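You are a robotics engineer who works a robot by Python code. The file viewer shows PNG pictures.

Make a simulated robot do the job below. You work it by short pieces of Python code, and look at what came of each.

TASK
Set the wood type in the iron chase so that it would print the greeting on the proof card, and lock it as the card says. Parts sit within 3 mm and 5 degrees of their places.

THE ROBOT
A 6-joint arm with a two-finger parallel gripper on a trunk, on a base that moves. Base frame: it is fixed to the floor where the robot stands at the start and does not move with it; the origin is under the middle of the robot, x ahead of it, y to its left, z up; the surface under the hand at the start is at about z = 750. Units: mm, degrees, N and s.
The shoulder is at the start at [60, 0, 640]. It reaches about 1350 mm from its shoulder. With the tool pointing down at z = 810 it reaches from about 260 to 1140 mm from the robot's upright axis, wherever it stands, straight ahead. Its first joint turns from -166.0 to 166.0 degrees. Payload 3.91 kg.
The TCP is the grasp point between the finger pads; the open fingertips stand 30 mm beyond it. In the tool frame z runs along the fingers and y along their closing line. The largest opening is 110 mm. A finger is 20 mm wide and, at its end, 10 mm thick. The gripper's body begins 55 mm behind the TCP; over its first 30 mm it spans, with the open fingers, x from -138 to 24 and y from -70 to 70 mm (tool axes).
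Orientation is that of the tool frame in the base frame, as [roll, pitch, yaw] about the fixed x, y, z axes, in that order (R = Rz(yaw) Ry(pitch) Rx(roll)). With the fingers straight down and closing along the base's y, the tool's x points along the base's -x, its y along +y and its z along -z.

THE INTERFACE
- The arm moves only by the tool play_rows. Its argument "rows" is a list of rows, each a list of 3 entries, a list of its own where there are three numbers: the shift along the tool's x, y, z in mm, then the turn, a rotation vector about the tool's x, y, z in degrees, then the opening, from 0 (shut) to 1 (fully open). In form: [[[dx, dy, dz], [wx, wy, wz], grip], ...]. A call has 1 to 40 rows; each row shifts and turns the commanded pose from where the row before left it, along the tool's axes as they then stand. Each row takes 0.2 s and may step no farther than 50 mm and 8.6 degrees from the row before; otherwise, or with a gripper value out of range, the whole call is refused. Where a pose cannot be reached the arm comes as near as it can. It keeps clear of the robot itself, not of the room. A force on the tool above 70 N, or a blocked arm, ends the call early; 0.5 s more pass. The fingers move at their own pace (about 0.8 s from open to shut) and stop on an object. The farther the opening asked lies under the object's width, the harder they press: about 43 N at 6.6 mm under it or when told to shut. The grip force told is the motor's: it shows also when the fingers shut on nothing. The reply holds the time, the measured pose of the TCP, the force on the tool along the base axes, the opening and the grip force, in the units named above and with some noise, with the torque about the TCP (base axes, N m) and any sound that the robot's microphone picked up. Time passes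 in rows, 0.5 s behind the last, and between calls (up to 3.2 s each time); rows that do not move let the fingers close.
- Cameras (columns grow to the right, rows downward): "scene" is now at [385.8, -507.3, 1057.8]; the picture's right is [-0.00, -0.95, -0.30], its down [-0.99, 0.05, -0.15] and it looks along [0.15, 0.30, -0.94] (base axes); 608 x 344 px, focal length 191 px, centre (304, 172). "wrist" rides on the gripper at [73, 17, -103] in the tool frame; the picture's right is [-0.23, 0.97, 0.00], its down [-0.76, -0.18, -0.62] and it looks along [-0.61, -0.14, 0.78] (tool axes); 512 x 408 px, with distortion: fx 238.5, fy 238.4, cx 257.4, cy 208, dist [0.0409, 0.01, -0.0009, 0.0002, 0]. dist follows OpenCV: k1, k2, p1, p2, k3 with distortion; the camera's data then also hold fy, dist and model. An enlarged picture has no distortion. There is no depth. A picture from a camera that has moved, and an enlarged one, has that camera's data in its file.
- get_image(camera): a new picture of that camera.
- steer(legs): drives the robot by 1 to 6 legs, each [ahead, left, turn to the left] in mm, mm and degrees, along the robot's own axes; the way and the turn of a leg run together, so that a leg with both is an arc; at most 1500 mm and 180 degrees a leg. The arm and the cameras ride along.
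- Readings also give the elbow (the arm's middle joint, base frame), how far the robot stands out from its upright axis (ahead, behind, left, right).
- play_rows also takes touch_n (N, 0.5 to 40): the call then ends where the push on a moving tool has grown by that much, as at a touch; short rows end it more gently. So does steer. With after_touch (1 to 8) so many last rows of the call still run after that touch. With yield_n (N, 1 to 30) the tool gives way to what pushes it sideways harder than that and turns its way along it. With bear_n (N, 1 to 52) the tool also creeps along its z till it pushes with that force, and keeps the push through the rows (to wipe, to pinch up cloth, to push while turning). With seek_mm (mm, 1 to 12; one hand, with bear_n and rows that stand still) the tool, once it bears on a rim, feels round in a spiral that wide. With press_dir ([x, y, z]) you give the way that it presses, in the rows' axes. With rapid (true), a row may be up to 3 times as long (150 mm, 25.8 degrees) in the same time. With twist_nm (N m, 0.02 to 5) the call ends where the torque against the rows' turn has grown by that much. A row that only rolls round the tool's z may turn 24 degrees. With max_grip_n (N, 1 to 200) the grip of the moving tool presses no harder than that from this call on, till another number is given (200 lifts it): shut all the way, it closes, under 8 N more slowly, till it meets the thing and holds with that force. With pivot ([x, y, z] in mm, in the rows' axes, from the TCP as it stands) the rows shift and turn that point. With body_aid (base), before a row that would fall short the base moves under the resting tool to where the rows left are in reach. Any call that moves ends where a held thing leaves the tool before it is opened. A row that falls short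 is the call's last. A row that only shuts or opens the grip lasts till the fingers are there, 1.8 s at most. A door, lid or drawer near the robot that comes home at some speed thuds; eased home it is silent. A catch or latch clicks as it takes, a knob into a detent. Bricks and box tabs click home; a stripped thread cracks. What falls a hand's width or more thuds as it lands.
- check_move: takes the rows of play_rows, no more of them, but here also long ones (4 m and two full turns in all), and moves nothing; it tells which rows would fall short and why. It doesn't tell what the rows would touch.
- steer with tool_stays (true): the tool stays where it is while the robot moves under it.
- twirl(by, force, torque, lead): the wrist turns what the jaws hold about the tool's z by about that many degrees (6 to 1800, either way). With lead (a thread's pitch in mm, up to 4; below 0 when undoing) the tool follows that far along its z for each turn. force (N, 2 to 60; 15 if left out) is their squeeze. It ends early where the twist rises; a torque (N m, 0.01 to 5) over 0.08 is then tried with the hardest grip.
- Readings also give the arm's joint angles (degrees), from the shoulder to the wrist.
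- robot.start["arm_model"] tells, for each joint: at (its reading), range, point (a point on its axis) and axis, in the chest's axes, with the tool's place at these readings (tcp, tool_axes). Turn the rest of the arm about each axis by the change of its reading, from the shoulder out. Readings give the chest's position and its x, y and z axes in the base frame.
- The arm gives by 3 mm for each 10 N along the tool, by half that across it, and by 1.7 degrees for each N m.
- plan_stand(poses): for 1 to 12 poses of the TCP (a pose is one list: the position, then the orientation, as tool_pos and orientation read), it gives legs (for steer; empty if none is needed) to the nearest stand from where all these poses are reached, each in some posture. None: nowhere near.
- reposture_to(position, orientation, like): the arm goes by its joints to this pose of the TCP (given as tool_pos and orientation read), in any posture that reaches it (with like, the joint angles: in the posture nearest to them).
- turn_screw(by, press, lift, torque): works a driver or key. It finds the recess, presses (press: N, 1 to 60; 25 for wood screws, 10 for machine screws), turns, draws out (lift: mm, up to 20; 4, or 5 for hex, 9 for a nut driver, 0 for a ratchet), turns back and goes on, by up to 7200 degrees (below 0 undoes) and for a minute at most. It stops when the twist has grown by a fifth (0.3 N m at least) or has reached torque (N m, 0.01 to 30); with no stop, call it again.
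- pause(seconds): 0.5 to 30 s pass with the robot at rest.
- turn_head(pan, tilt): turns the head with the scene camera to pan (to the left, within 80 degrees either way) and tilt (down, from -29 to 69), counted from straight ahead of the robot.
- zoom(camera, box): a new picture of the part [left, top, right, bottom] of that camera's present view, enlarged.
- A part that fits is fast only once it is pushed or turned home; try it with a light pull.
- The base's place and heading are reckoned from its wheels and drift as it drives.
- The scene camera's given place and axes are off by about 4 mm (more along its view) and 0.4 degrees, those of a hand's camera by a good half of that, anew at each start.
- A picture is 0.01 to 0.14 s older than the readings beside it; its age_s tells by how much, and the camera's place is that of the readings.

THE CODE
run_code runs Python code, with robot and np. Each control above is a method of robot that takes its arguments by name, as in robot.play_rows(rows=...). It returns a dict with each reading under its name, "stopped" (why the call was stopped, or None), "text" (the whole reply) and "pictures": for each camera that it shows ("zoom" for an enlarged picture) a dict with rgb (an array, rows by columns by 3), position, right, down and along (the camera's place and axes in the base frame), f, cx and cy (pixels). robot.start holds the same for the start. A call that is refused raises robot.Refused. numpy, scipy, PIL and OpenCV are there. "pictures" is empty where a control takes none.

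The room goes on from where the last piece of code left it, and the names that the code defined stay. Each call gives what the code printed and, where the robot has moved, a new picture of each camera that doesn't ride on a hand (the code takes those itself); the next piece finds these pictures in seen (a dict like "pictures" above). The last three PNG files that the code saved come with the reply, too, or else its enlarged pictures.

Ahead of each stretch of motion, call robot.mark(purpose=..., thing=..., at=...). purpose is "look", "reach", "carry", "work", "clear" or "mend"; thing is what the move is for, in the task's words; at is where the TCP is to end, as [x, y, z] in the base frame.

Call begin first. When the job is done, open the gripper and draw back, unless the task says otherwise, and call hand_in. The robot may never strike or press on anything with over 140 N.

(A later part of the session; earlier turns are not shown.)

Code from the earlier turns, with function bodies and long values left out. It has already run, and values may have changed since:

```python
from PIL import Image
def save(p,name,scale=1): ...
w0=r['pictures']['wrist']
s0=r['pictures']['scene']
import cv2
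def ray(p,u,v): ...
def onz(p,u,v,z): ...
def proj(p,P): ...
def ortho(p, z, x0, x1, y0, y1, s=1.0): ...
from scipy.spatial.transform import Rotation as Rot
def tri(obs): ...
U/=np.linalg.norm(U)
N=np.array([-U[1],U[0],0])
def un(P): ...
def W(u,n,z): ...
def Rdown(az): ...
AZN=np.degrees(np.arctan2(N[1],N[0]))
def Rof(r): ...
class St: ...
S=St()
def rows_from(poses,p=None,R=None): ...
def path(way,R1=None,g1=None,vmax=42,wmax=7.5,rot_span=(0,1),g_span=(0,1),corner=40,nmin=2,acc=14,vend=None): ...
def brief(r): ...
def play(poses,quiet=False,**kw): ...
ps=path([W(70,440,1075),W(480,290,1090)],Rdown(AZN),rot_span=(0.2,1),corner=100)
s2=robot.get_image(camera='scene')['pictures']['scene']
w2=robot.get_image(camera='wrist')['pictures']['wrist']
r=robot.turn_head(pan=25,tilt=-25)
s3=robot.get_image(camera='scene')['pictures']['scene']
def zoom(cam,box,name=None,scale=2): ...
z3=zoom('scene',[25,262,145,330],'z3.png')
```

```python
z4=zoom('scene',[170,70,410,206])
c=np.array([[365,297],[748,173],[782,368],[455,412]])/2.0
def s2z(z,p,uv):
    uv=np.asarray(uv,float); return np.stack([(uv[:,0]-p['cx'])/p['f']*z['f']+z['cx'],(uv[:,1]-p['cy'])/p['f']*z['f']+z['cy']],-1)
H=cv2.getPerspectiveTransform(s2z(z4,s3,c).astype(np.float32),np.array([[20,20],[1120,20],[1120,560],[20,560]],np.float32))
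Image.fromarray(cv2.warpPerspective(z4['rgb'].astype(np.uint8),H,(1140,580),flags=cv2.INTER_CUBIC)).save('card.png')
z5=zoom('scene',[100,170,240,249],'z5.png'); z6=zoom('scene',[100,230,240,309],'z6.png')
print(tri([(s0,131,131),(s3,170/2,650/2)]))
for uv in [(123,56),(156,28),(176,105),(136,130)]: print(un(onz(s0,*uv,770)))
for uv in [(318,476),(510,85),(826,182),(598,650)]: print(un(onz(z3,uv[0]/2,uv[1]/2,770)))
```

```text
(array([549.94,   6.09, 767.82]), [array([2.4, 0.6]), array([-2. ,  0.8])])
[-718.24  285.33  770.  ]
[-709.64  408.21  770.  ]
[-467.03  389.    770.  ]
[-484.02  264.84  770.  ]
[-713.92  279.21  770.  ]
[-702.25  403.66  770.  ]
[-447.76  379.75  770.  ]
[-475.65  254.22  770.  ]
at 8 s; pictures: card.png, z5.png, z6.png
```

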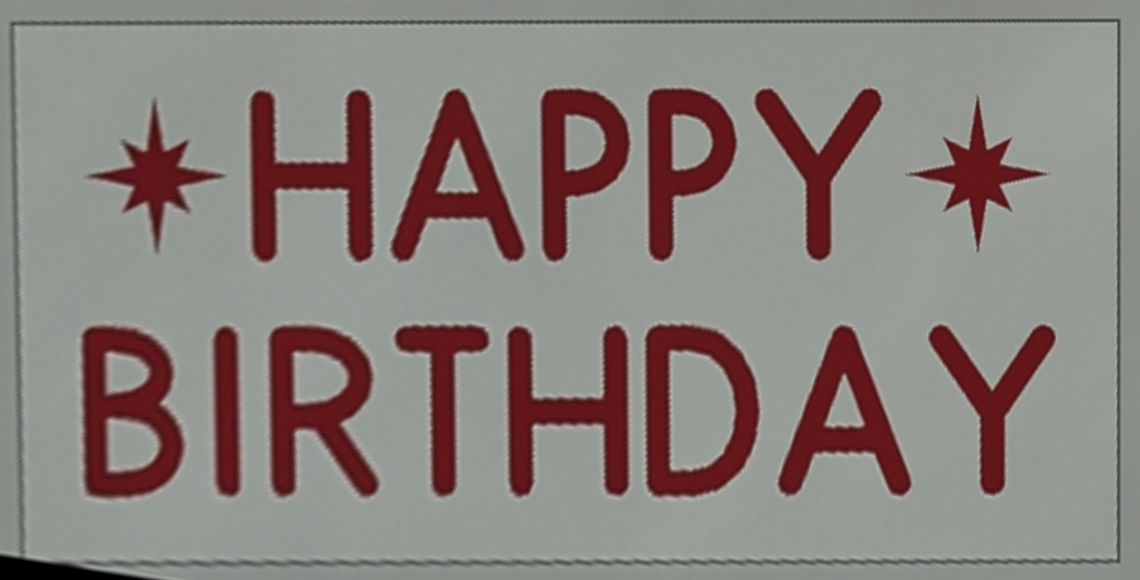

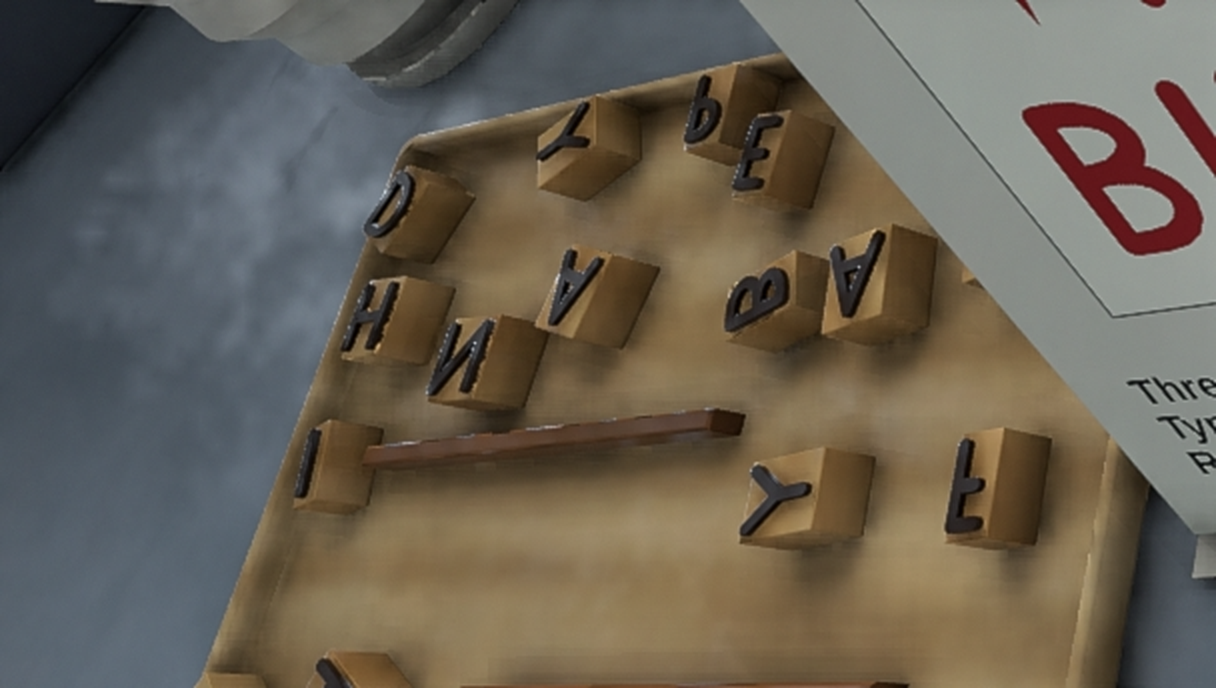

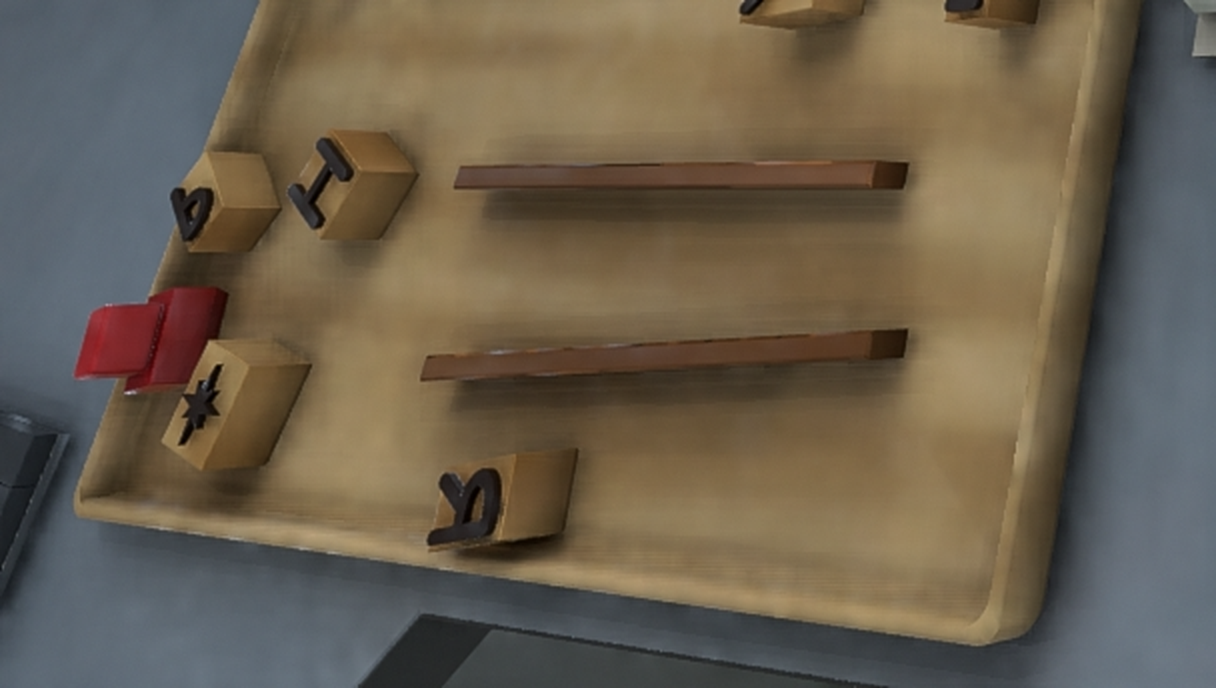

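```python
robot.mark(purpose='look',thing='wood type in the tray',at=list(W(-200,510,1020)))
r=robot.turn_head(pan=0,tilt=22); brief(r); print(r['head pan, tilt'])
ps=path([W(60,350,1085),W(-200,510,1020)],corner=200)
print(len(ps),robot.check_move(rows=rows_from(ps))['text'])
r=play(ps)
def camtool(p,r):
    R=Rof(r).inv(); return R.apply(p['position']-np.array(r['tool_pos'])),R.apply(p['right']),R.apply(p['down']),R.apply(p['along'])
r=robot.get_image(camera='scene'); s4=r['pictures']['scene']; print(r.keys()); print(r['text'])
print(camtool(s4,S.last))
save(s4,'s4.png',2)
w4=robot.get_image(camera='wrist')['pictures']['wrist']; save(w4,'w4.png',2)
```

```text
t 9.2 pos [-286.9 -481.5 1089.9] un [ 479.66  289.97 1089.9 ] ori [-179.8, 0.1, 118.2] F [0.3, -0.4, 0.0] w 110.0 gf 0.1 stop None
[0.0, 21.9]
21 every row is in reach
t 14.6 pos [ 413.6 -353.7 1020.3] un [-198.63  506.67 1020.3 ] ori [179.9, -0.1, 117.9] F [-0.1, -0.4, 0.5] w 110.0 gf 0.1 stop None
   ! joints allow a turn about the tool's z of: [150.0, -190.0]
dict_keys(['stopped', 'text', 'taken', 'pictures'])
taken
(array([-75.07,   1.13, -35.63]), array([-0., -1., -0.]), array([ 0.93, -0.  , -0.37]), array([ 0.37, -0.  ,  0.93]))
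at 15 s; pictures: scene, s4.png, w4.png
```

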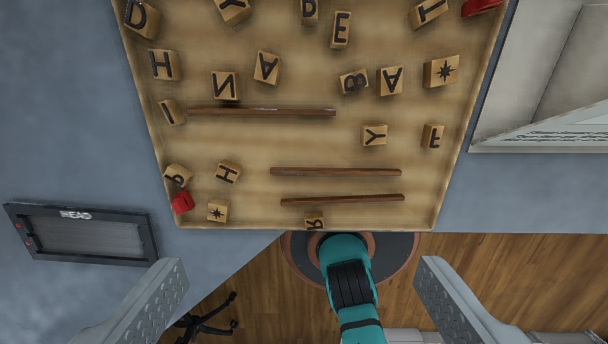

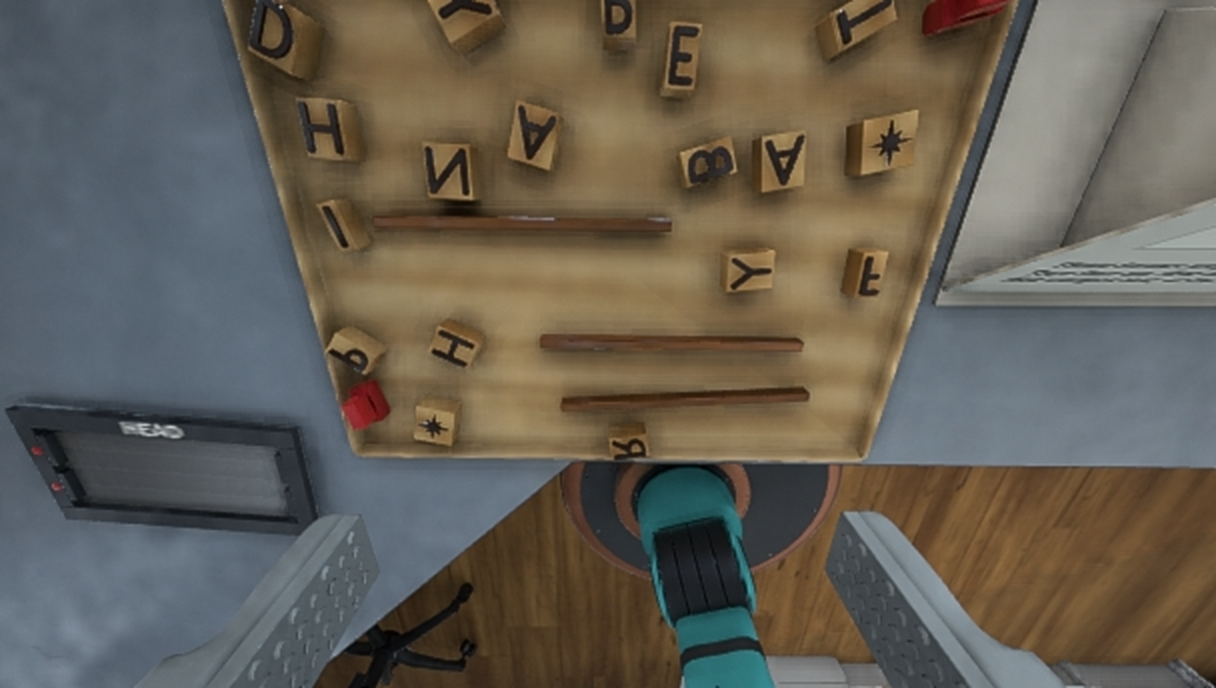

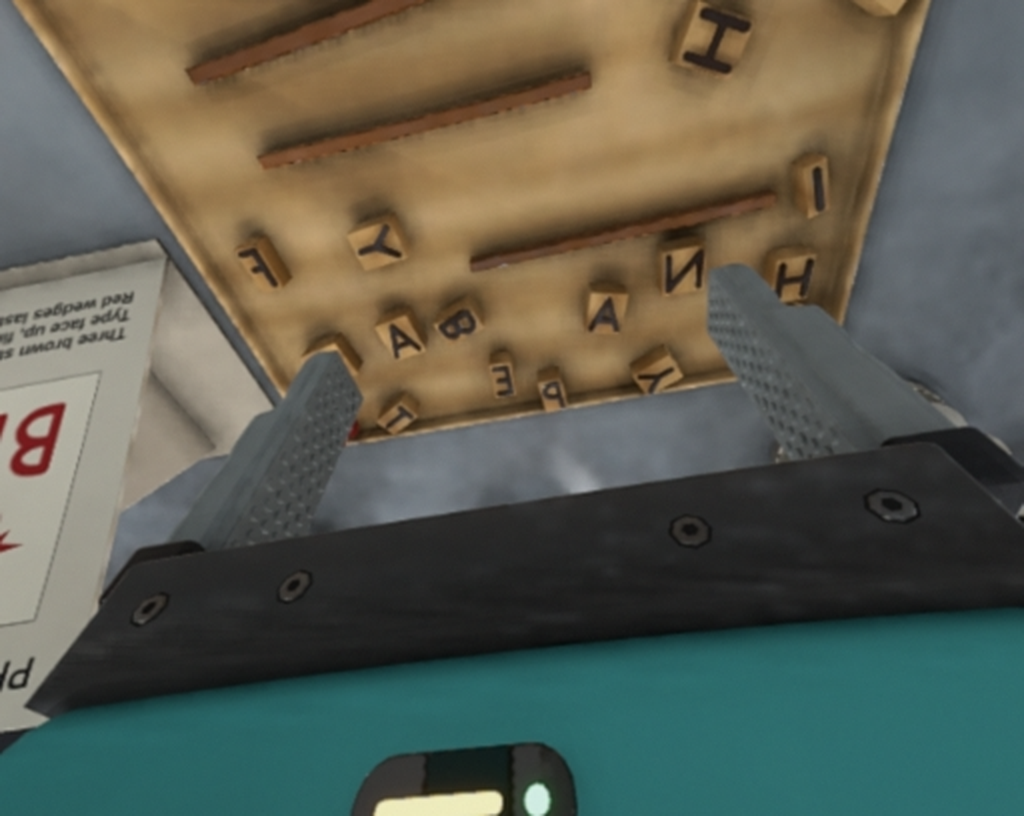

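```python
import time, pickle
SZ={'scene':(608,344),'wrist':(512,408)}
def mosaic(cam,k=4,region=None):
    Wd,Ht=SZ[cam]; base=robot.get_image(camera=cam)['pictures'][cam]
    x0,y0,x1,y1=region or (0,0,Wd,Ht)
    tw,th=Wd/k,Ht/k
    nx=int(np.ceil((x1-x0-4)/(tw-4)));ny=int(np.ceil((y1-y0-4)/(th-4)))
    F=base['f']*k; cx=(base['cx']-x0)*k; cy=(base['cy']-y0)*k
    out=np.zeros((int((y1-y0)*k),int((x1-x0)*k),3),np.float32); wt=np.zeros(out.shape[:2],np.float32)
    poses=[]
    for ys in np.linspace(y0,max(y0,y1-th),ny):
        for xs in np.linspace(x0,max(x0,x1-tw),nx):
            xs=min(xs,Wd-tw);ys_=min(ys,Ht-th)
            z=robot.zoom(camera=cam,box=[float(xs),float(ys_),float(xs+tw),float(ys_+th)])['pictures']['zoom']
            poses.append(np.r_[z['position'],z['right'],z['down'],z['along']])
            s=F/z['f']; M=np.array([[s,0,cx-z['cx']*s],[0,s,cy-z['cy']*s]])
            im=z['rgb'].astype(np.float32); h,w=im.shape[:2]
            m=np.minimum(np.minimum.outer(np.minimum(np.arange(h),np.arange(h)[::-1]),np.minimum(np.arange(w),np.arange(w)[::-1])),8).astype(np.float32)+0.01
            a=cv2.warpAffine(im,M,out.shape[1::-1],flags=cv2.INTER_CUBIC,borderMode=cv2.BORDER_REPLICATE); m=cv2.warpAffine(m,M,out.shape[1::-1])
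            out+=a*m[...,None];wt+=m
    out/=np.maximum(wt,1e-6)[...,None]
    poses=np.array(poses);pm=poses.mean(0)
    return dict(rgb=np.clip(out,0,255).astype(np.uint8),position=pm[:3],right=pm[3:6],down=pm[6:9],along=pm[9:12],f=F,cx=cx,cy=cy,cam=cam,tp=np.array(S.last['tool_pos']),tR=Rof(S.last),spread=poses.std(0),base=base,lastz={k_:v for k_,v in z.items() if k_!='rgb'})
t=time.time();m4=mosaic('scene',4);print(time.time()-t,m4['spread'],m4['lastz'])
t=time.time();mw4=mosaic('wrist',4,(0,0,512,290));print(time.time()-t,mw4['spread'],mw4['lastz'])
def orthoUN(p,z,u0,u1,n0,n1,s=2.0):
    us=u0+np.arange(int((u1-u0)*s))/s; ns=n1-np.arange(int((n1-n0)*s))/s
    Nn,Uu=np.meshgrid(ns,us,indexing='ij')
    P=Uu.reshape(-1,1)*U+Nn.reshape(-1,1)*N+[0,0,z]
    uv=proj(p,P).reshape(*Uu.shape,2).astype(np.float32)
    Z=((P-p['position'])@p['along']).reshape(Uu.shape); uv[Z<10]=-1e4
    return cv2.remap(np.asarray(p['rgb']).astype(np.uint8),uv[...,0],uv[...,1],cv2.INTER_CUBIC)
Image.fromarray(orthoUN(m4,780,-480,70,300,740,2.5)).save('o1.png')
Image.fromarray(orthoUN(mw4,780,-480,70,300,740,2.5)).save('o2.png')
```

```text
39.835607290267944 [0. 0. 0. 0. 0. 0. 0. 0. 0. 0. 0. 0.] {'position': array([ 449.7, -419.6, 1055.8]), 'right': array([-0.88, -0.47, -0.  ]), 'down': array([-0.44,  0.82,  0.37]), 'along': array([-0.18,  0.33, -0.93]), 'f': 764.9, 'cx': -608.0, 'cy': -344.0, 'age_s': 0.052}
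27.00179409980774 [0. 0. 0. 0. 0. 0. 0. 0. 0. 0. 0. 0.] {'position': array([ 395.3, -280.8, 1124. ]), 'right': array([0.97, 0.26, 0.  ]), 'down': array([ 0.2 , -0.76,  0.62]), 'along': array([ 0.16, -0.6 , -0.78]), 'f': 972.5, 'cx': -490.6, 'cy': 80.3, 'age_s': 0.033}
at 15 s; pictures: o1.png, o2.png
```

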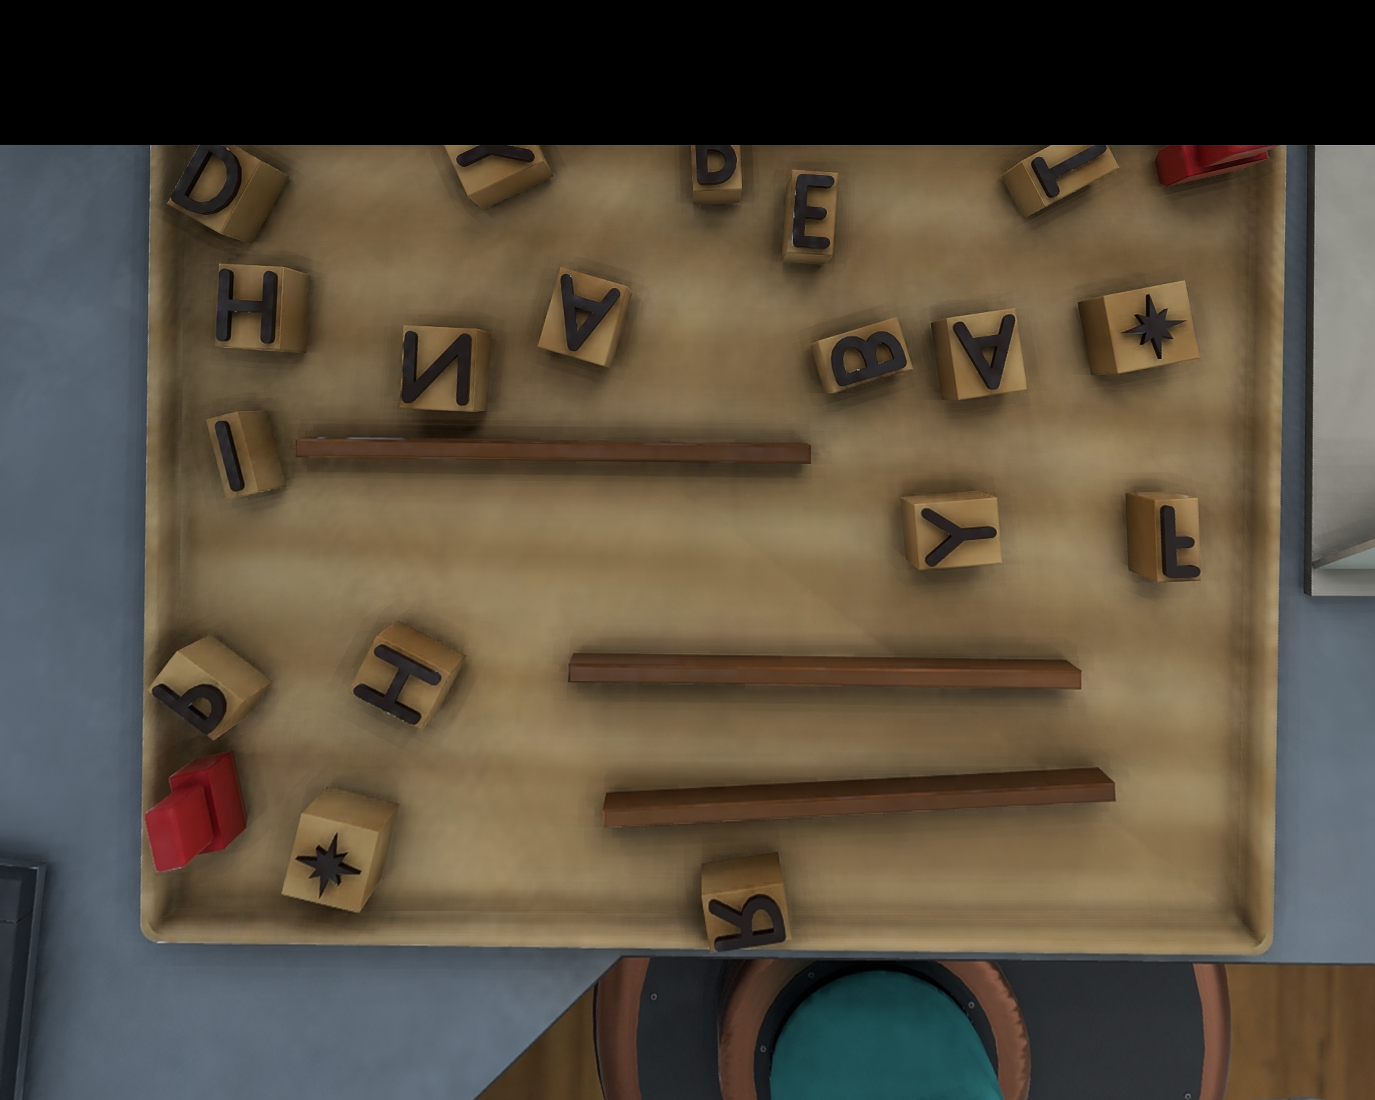

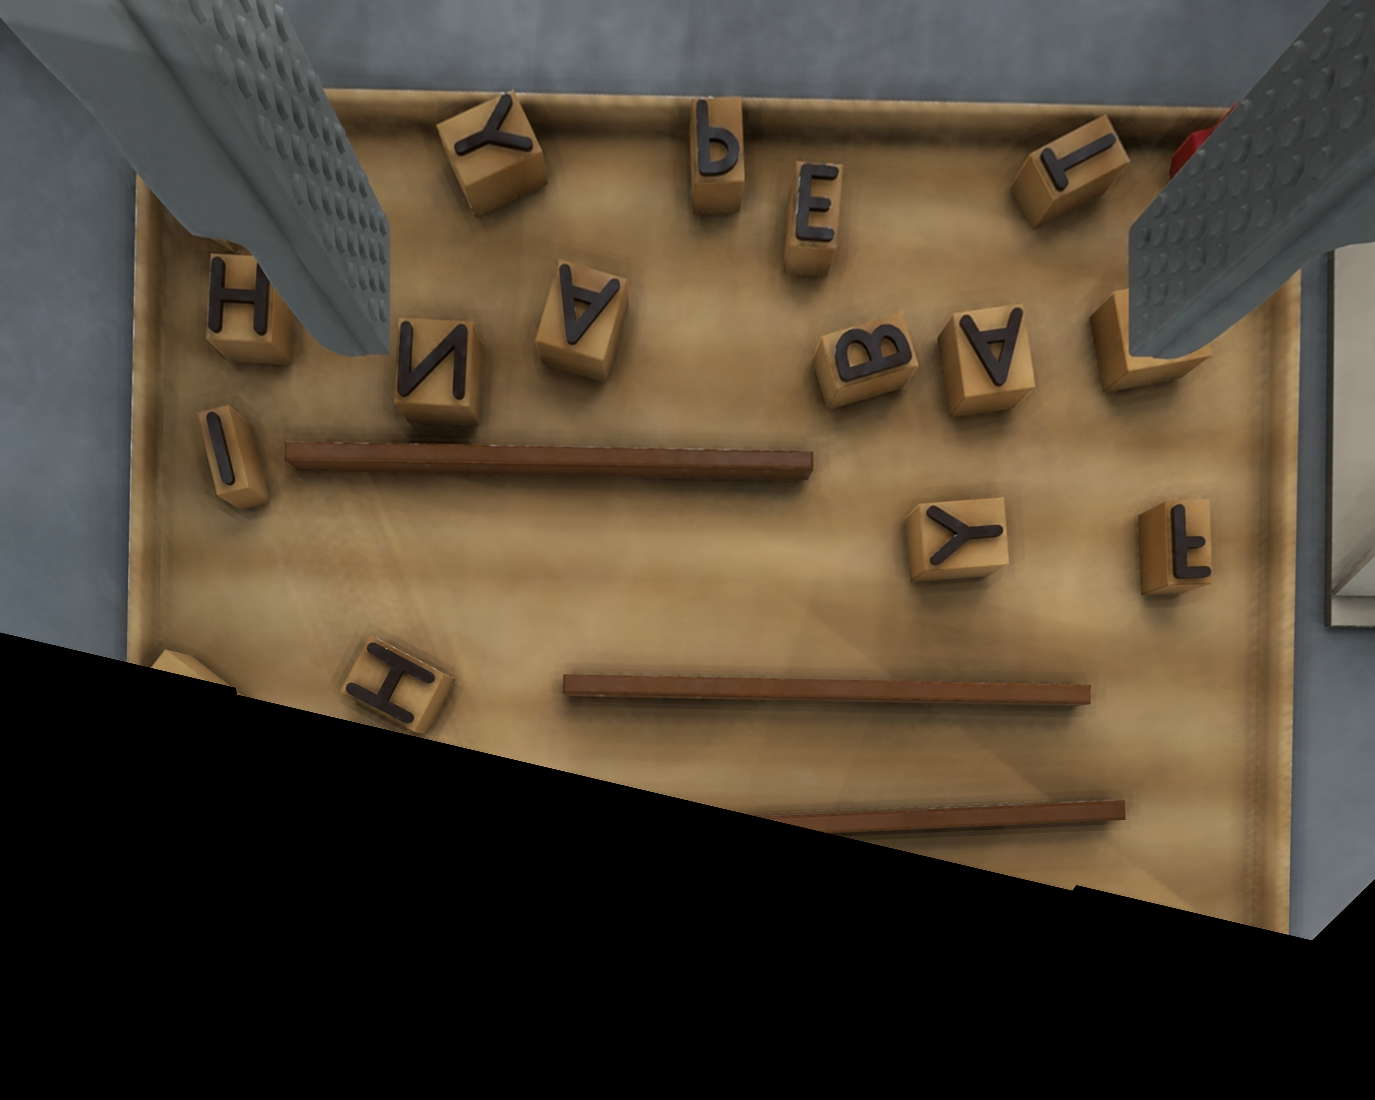

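```python
LOG=[]
S.p=np.array(S.last['tool_pos'],float)
ps=path([W(-585,295,890)],Rdown(AZN-5))
print(len(ps),robot.check_move(rows=rows_from(ps))['text'])
robot.mark(purpose='look',thing='iron chase',at=list(ps[-1][0]))
r=play(ps); print(r['text'])
m5=mosaic('scene',4); mw5=mosaic('wrist',4,(0,0,512,290))
save(m5,'m5.png',0.6); save(mw5,'mw5.png',0.7)
Image.fromarray(orthoUN(m5,768,-740,-420,230,430,4.5)).save('o1.png')
```

```text
14 every row is in reach
t 18.6 pos [657.5  16.  890.5] un [-587.76  295.14  890.5 ] ori [-179.8, 0.0, 113.0] F [-0.3, 0.8, 0.5] w 110.0 gf 0.0 stop None
   ! joints allow a turn about the tool's z of: [100.0, -240.0]
clock: 18.6
tool_pos: [657.5, 16.0, 890.5]
orientation: [-179.8, 0.0, 113.0]
ft_force: [-0.3, 0.8, 0.5]
ft_torque: [0.0, 0.04, -0.03]
grip_width: 110.0
gripper_force: 0.0
joint angles: [-1.5, 1.5, 0.0, 107.3, -0.1, 71.2, 68.5]
elbow: [123.1, 2.5, 1232.1]
joints allow a turn about the tool's z of: [100.0, -240.0]
robot x, y, heading: [-0.5, 0.5, 0.1]
stands out: [734.0, 305.0, 305.0, 305.0]
chest position: [62.1, -0.8, 638.7]
chest axes: [[1.0, 0.0, -0.0031], [0.0, 1.0, 0.0], [0.0031, 0.0, 1.0]]
head pan, tilt: [0.0, 21.9]
at 19 s; pictures: scene, m5.png, mw5.png, o1.png
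```

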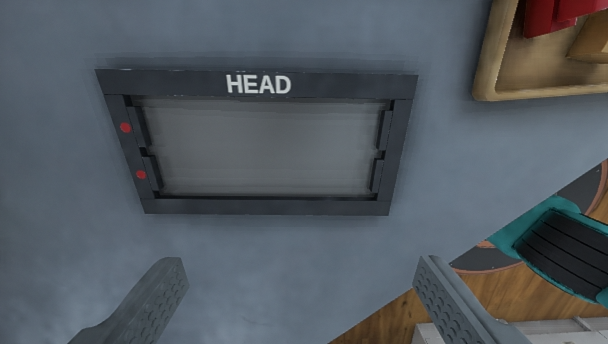

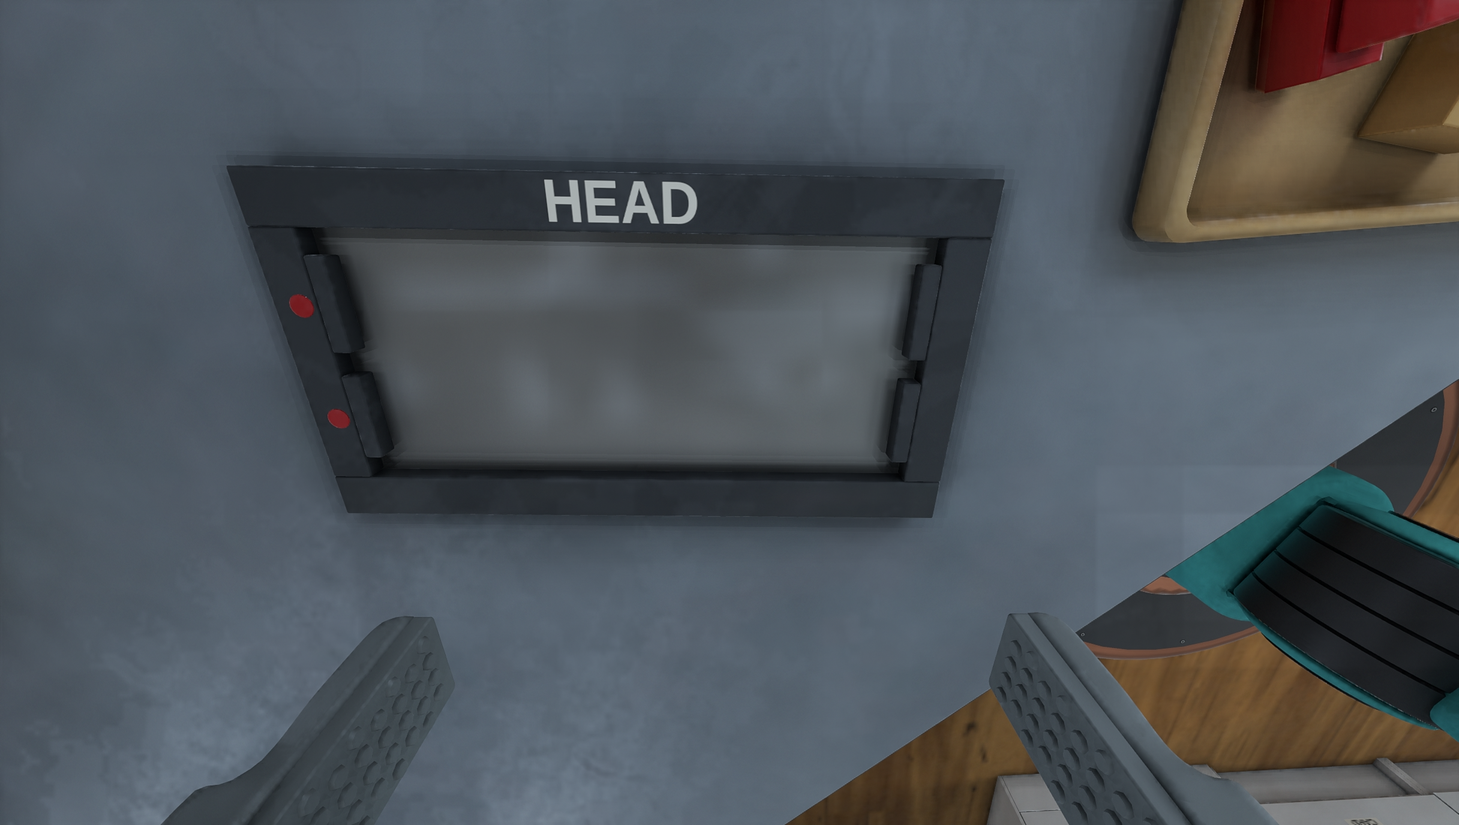

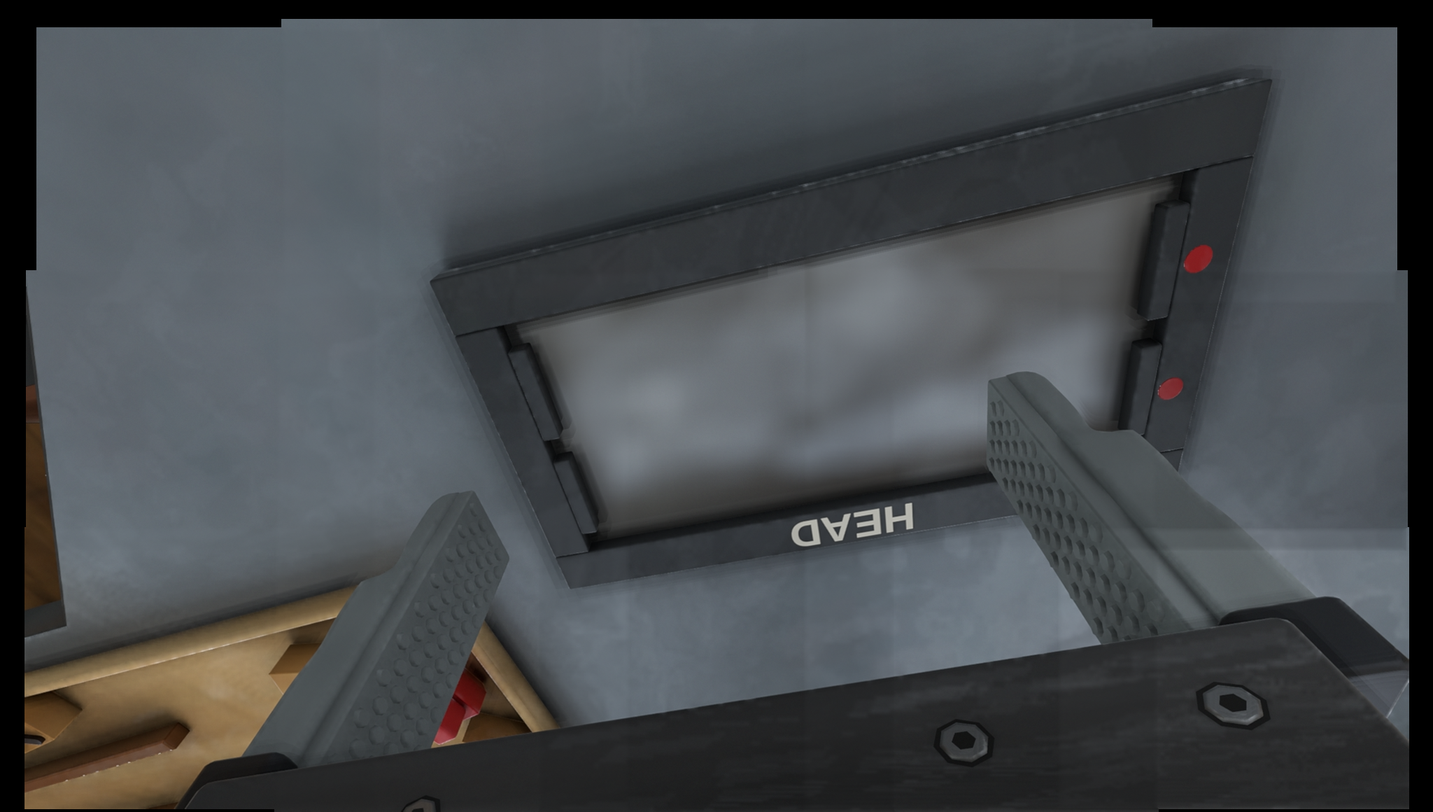

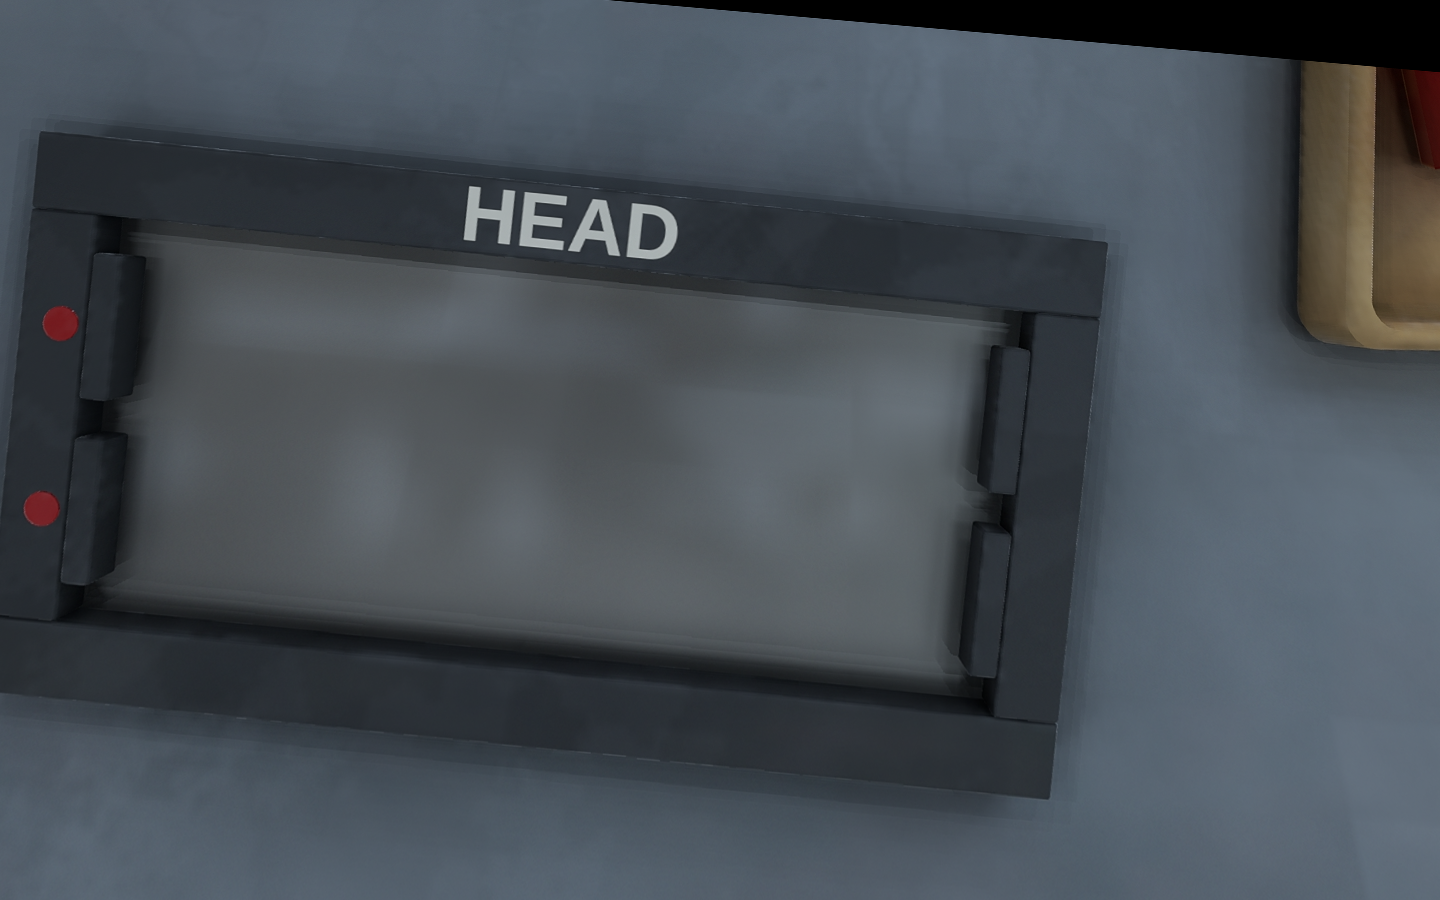

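```python
from PIL import ImageDraw
def montage(items,name,h=24,k=5,cols=6,gain=True):
    tiles=[]
    for lab,p,uv in items:
        im=p['rgb'];u,v=uv
        M=np.array([[k,0,(h-u)*k],[0,k,(h-v)*k]],float)
        t=cv2.warpAffine(im.astype(np.uint8),M,(2*h*k,2*h*k),flags=cv2.INTER_CUBIC).astype(np.float32)
        if gain:
            lo,hi=np.percentile(t,1),np.percentile(t,99.5); t=np.clip((t-lo)/(hi-lo+1e-3),0,1)**0.8*255
        T=Image.fromarray(t.astype(np.uint8));d=ImageDraw.Draw(T);c=h*k
        for a,b in((-30,-8),(8,30)):
            d.line([c+a,c,c+b,c],fill=(0,255,0));d.line([c,c+a,c,c+b],fill=(0,255,0))
        d.point([c,c],fill=(0,255,0))
        d.text((2,2),lab,fill=(255,255,0));tiles.append(np.array(T))
    while len(tiles)%cols: tiles.append(np.zeros_like(tiles[0]))
    Image.fromarray(np.vstack([np.hstack(tiles[i:i+cols]) for i in range(0,len(tiles),cols)])).save(name)
V={'m4':m4,'mw4':mw4,'m5':m5,'mw5':mw5}
OB={}
def add(name,view,u,v,s=1): OB.setdefault(name,{})[view]=np.array([u/s,v/s])
for n,uv in dict(cTL=(228,166),cTR=(1004,180),cBR=(932,517),cBL=(347,512),d1=(301,306),d2=(338,419),fLo=(433,617),fLi=(455,684),fRo=(1010,614),fRi=(989,683),hH=(549,221)).items(): add(n,'m5',*uv,0.6)
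for n,uv in dict(cTR=(569,588),cBR=(430,283),cBL=(1272,80),d1=(1170,389),d2=(1198,259),fRi=(474,491),fRo=(510,557),fLi=(988,380),fLo=(987,465),hH=(914,502)).items(): add(n,'mw5',*uv,0.7)
for n,uv in dict(cTL=(6,408),cTR=(296,426),cBL=(66,518),d1=(37.5,451),d2=(57,487),hH=(124,434)).items(): add(n,'m4',*uv,0.5)
its=[(n+' '+v,V[v],uv) for n in OB for v,uv in OB[n].items()]
montage(its,'mo.png')
```

```text
at 19 s; pictures: mo.png
```

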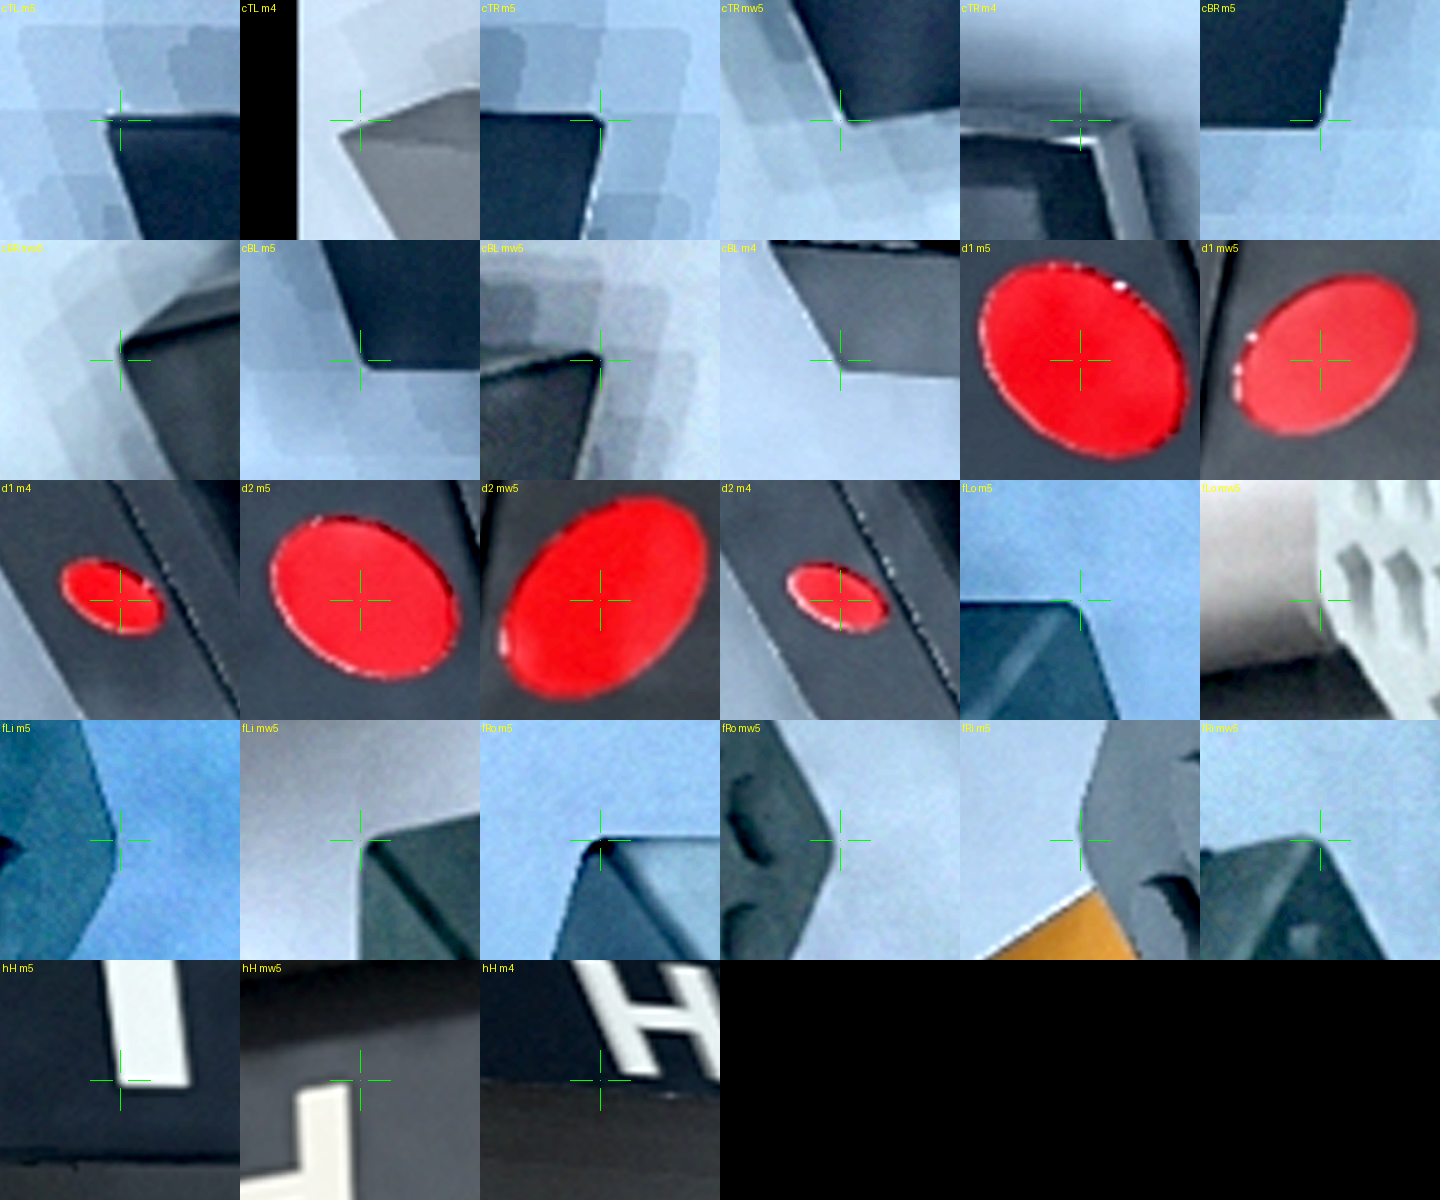

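```python
cor=[(-14,-4),(-21,14),(6,-3),(7,6),(16,23),(0,8),(-3,-9),(5,10),(4,-9),(1,11),(4,0),(5,-5),(-7,-4),(5,-2),(4,-2),(-3,-3),(-3,2),(-2,6),(-1,17),(1,-2),(-12,-2),(-2,2),(-5,-7),(-4,-7),(-1,7),(-12,2),(24,-6)]
for (lab,p,uv),c in zip(its,cor):
    n,v=lab.split(); OB[n][v]=uv+np.array(c)/5
from scipy import ndimage as ndi
from scipy.optimize import least_squares
def o2un(x,y): return np.array([-480+x/2.5,740-y/2.5])
G={'D':(208,180),'Y1':(495,135),'P1':(716,145),'E':(812,212),'T':(1072,165),'H1':(245,305),'N':(436,367),'A1':(588,310),'B':(868,357),'A2':(986,350),'S1':(1154,326),'I':(229,455),'Y2':(957,535),'F':(1178,542),'P2':(192,708),'H2':(397,684),'S2':(329,865),'R':(746,922)}
G={k:o2un(*v) for k,v in G.items()}
def letter_c(p,g,z=780,h=26,s=5):
    o=orthoUN(p,z,g[0]-h,g[0]+h,g[1]-h,g[1]+h,s).astype(np.float32)
    o=cv2.GaussianBlur(o,(0,0),1)
    rb=(o[...,0]-o[...,2])
    m=(rb<22)&(o[...,0]<95)&(o.sum(-1)>5)
    m=ndi.binary_opening(m,iterations=2)
    lab,n=ndi.label(m)
    if n==0: return None,o,m
    best=None
    for i in range(1,n+1):
        yy,xx=np.nonzero(lab==i)
        if len(xx)<40*s*s: continue
        d=np.hypot(xx.mean()-h*s,yy.mean()-h*s)
        if best is None or d<best[0]: best=(d,xx,yy,i)
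    if best is None: return None,o,m
    d,xx,yy,i=best
    P=W(g[0]-h+xx.mean()/s,g[1]+h-yy.mean()/s,z)
    return proj(p,P)[0],o,lab==i
w0c=dict(w0);w0c['cx']-=0.5;w0c['cy']-=0.5;w0c['cam']='wrist';w0c['tp']=np.array(robot.start['tool_pos']);w0c['tR']=Rof(robot.start);V['w0']=w0c
use={'m4':['E','H1','N','A1','B','A2','S1','I','Y2','F','P2','H2','S2'],'mw4':['Y1','P1','E','T','N','A1','B','A2','I','Y2','F','H2'],'w0':['F','S1','A2','T','B','E','A1','Y2']}
tiles=[]
for v in use:
    for k in use[v]:
        uv,o,m=letter_c(V[v],G[k])
        if uv is not None: OB.setdefault(k,{})[v]=uv
        o=o.astype(np.uint8);e=m^ndi.binary_erosion(m);o[e]=(0,255,0);tiles.append(cv2.resize(o,(180,180),interpolation=cv2.INTER_AREA))
while len(tiles)%8: tiles.append(tiles[0]*0)
Image.fromarray(np.vstack([np.hstack(tiles[i:i+8]) for i in range(0,len(tiles),8)])).save('mo.png')
for n in OB:
    if len(OB[n])>1:
        X,e=tri([(V[v],*uv) for v,uv in OB[n].items()])
        if n[0]=='f': print(n,m5['tR'].inv().apply(X-m5['tp']),e)
        else: print(n,un(X),e)
```

```text
cTL [-734.48  401.54  764.11] [array([1.6, 0.9]), array([-0.8, -0. ])]
cTR [-487.03  379.2   760.23] [array([ 15.5, -16.9]), array([ -3.7, -13.4]), array([-6.8, -0.1])]
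cBR [-504.92  251.32  767.16] [array([6.3, 1.1]), array([ 6.1, -2.6])]
cBL [-746.13  275.88  766.69] [array([-3.4, -0.1]), array([-15. ,  -6.9]), array([-7.4, -0.1])]
d1 [-727.27  359.39  767.83] [array([-4.9, -5.5]), array([-10.1,  -8. ]), array([-8.3,  1.3])]
d2 [-731.76  317.6   767.7 ] [array([-3.9, -2.3]), array([-12.4,  -7.3]), array([-8. ,  0.6])]
fLo [-9.91 54.79 26.96] [array([-17.9,   2.1]), array([-10.9,  -3. ])]
fLi [ 9.1  55.35 28.05] [array([-13.8,   2.2]), array([-10.3,  -2.1])]
fRo [ -9.65 -53.23  27.39] [array([19.3,  5.4]), array([ 9.2, -6.1])]
fRi [  9.02 -53.8   28.18] [array([16.7,  5.8]), array([ 9.7, -5.9])]
hH [-636.59  378.14  767.5 ] [array([ 1.9, -8.2]), array([-5.5, -8.5]), array([-8.5,  1. ])]
E [-157.36  653.35  789.02] [array([2.4, 0.1]), array([ 1.5, -0.4])]
N [-304.94  592.95  785.56] [array([-3.9, -1. ]), array([-3.3, -0.7])]
A1 [-246.15  614.31  787.43] [array([-1.3, -0.3]), array([-1.1, -0.1])]
B [-133.74  596.73  785.5 ] [array([2.7, 0.1]), array([ 2. , -0.7])]
A2 [-85.14 599.88 783.65] [array([ 4.4, -0.3]), array([ 2.9, -1.4])]
S1 [-14.42 611.02 773.87] [array([ 1.6, -3.6]), array([ 0.6, -0.5])]
I [-388.35  558.57  783.34] [array([-6.8, -1.5]), array([-6.1, -1.6])]
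Y2 [-105.96  525.    800.21] [array([-0.6, 14.5]), array([9.7, 9.2]), array([-1.8, -0.9])]
F [ -5.85 519.68 776.78] [array([5.8, 1.9]), array([ 0.8, -6.6]), array([-1.5,  2. ])]
H2 [-322.42  466.46  781.07] [array([-3.8, -0.3]), array([-5.2, -0.3])]
at 19 s; pictures: mo.png
```

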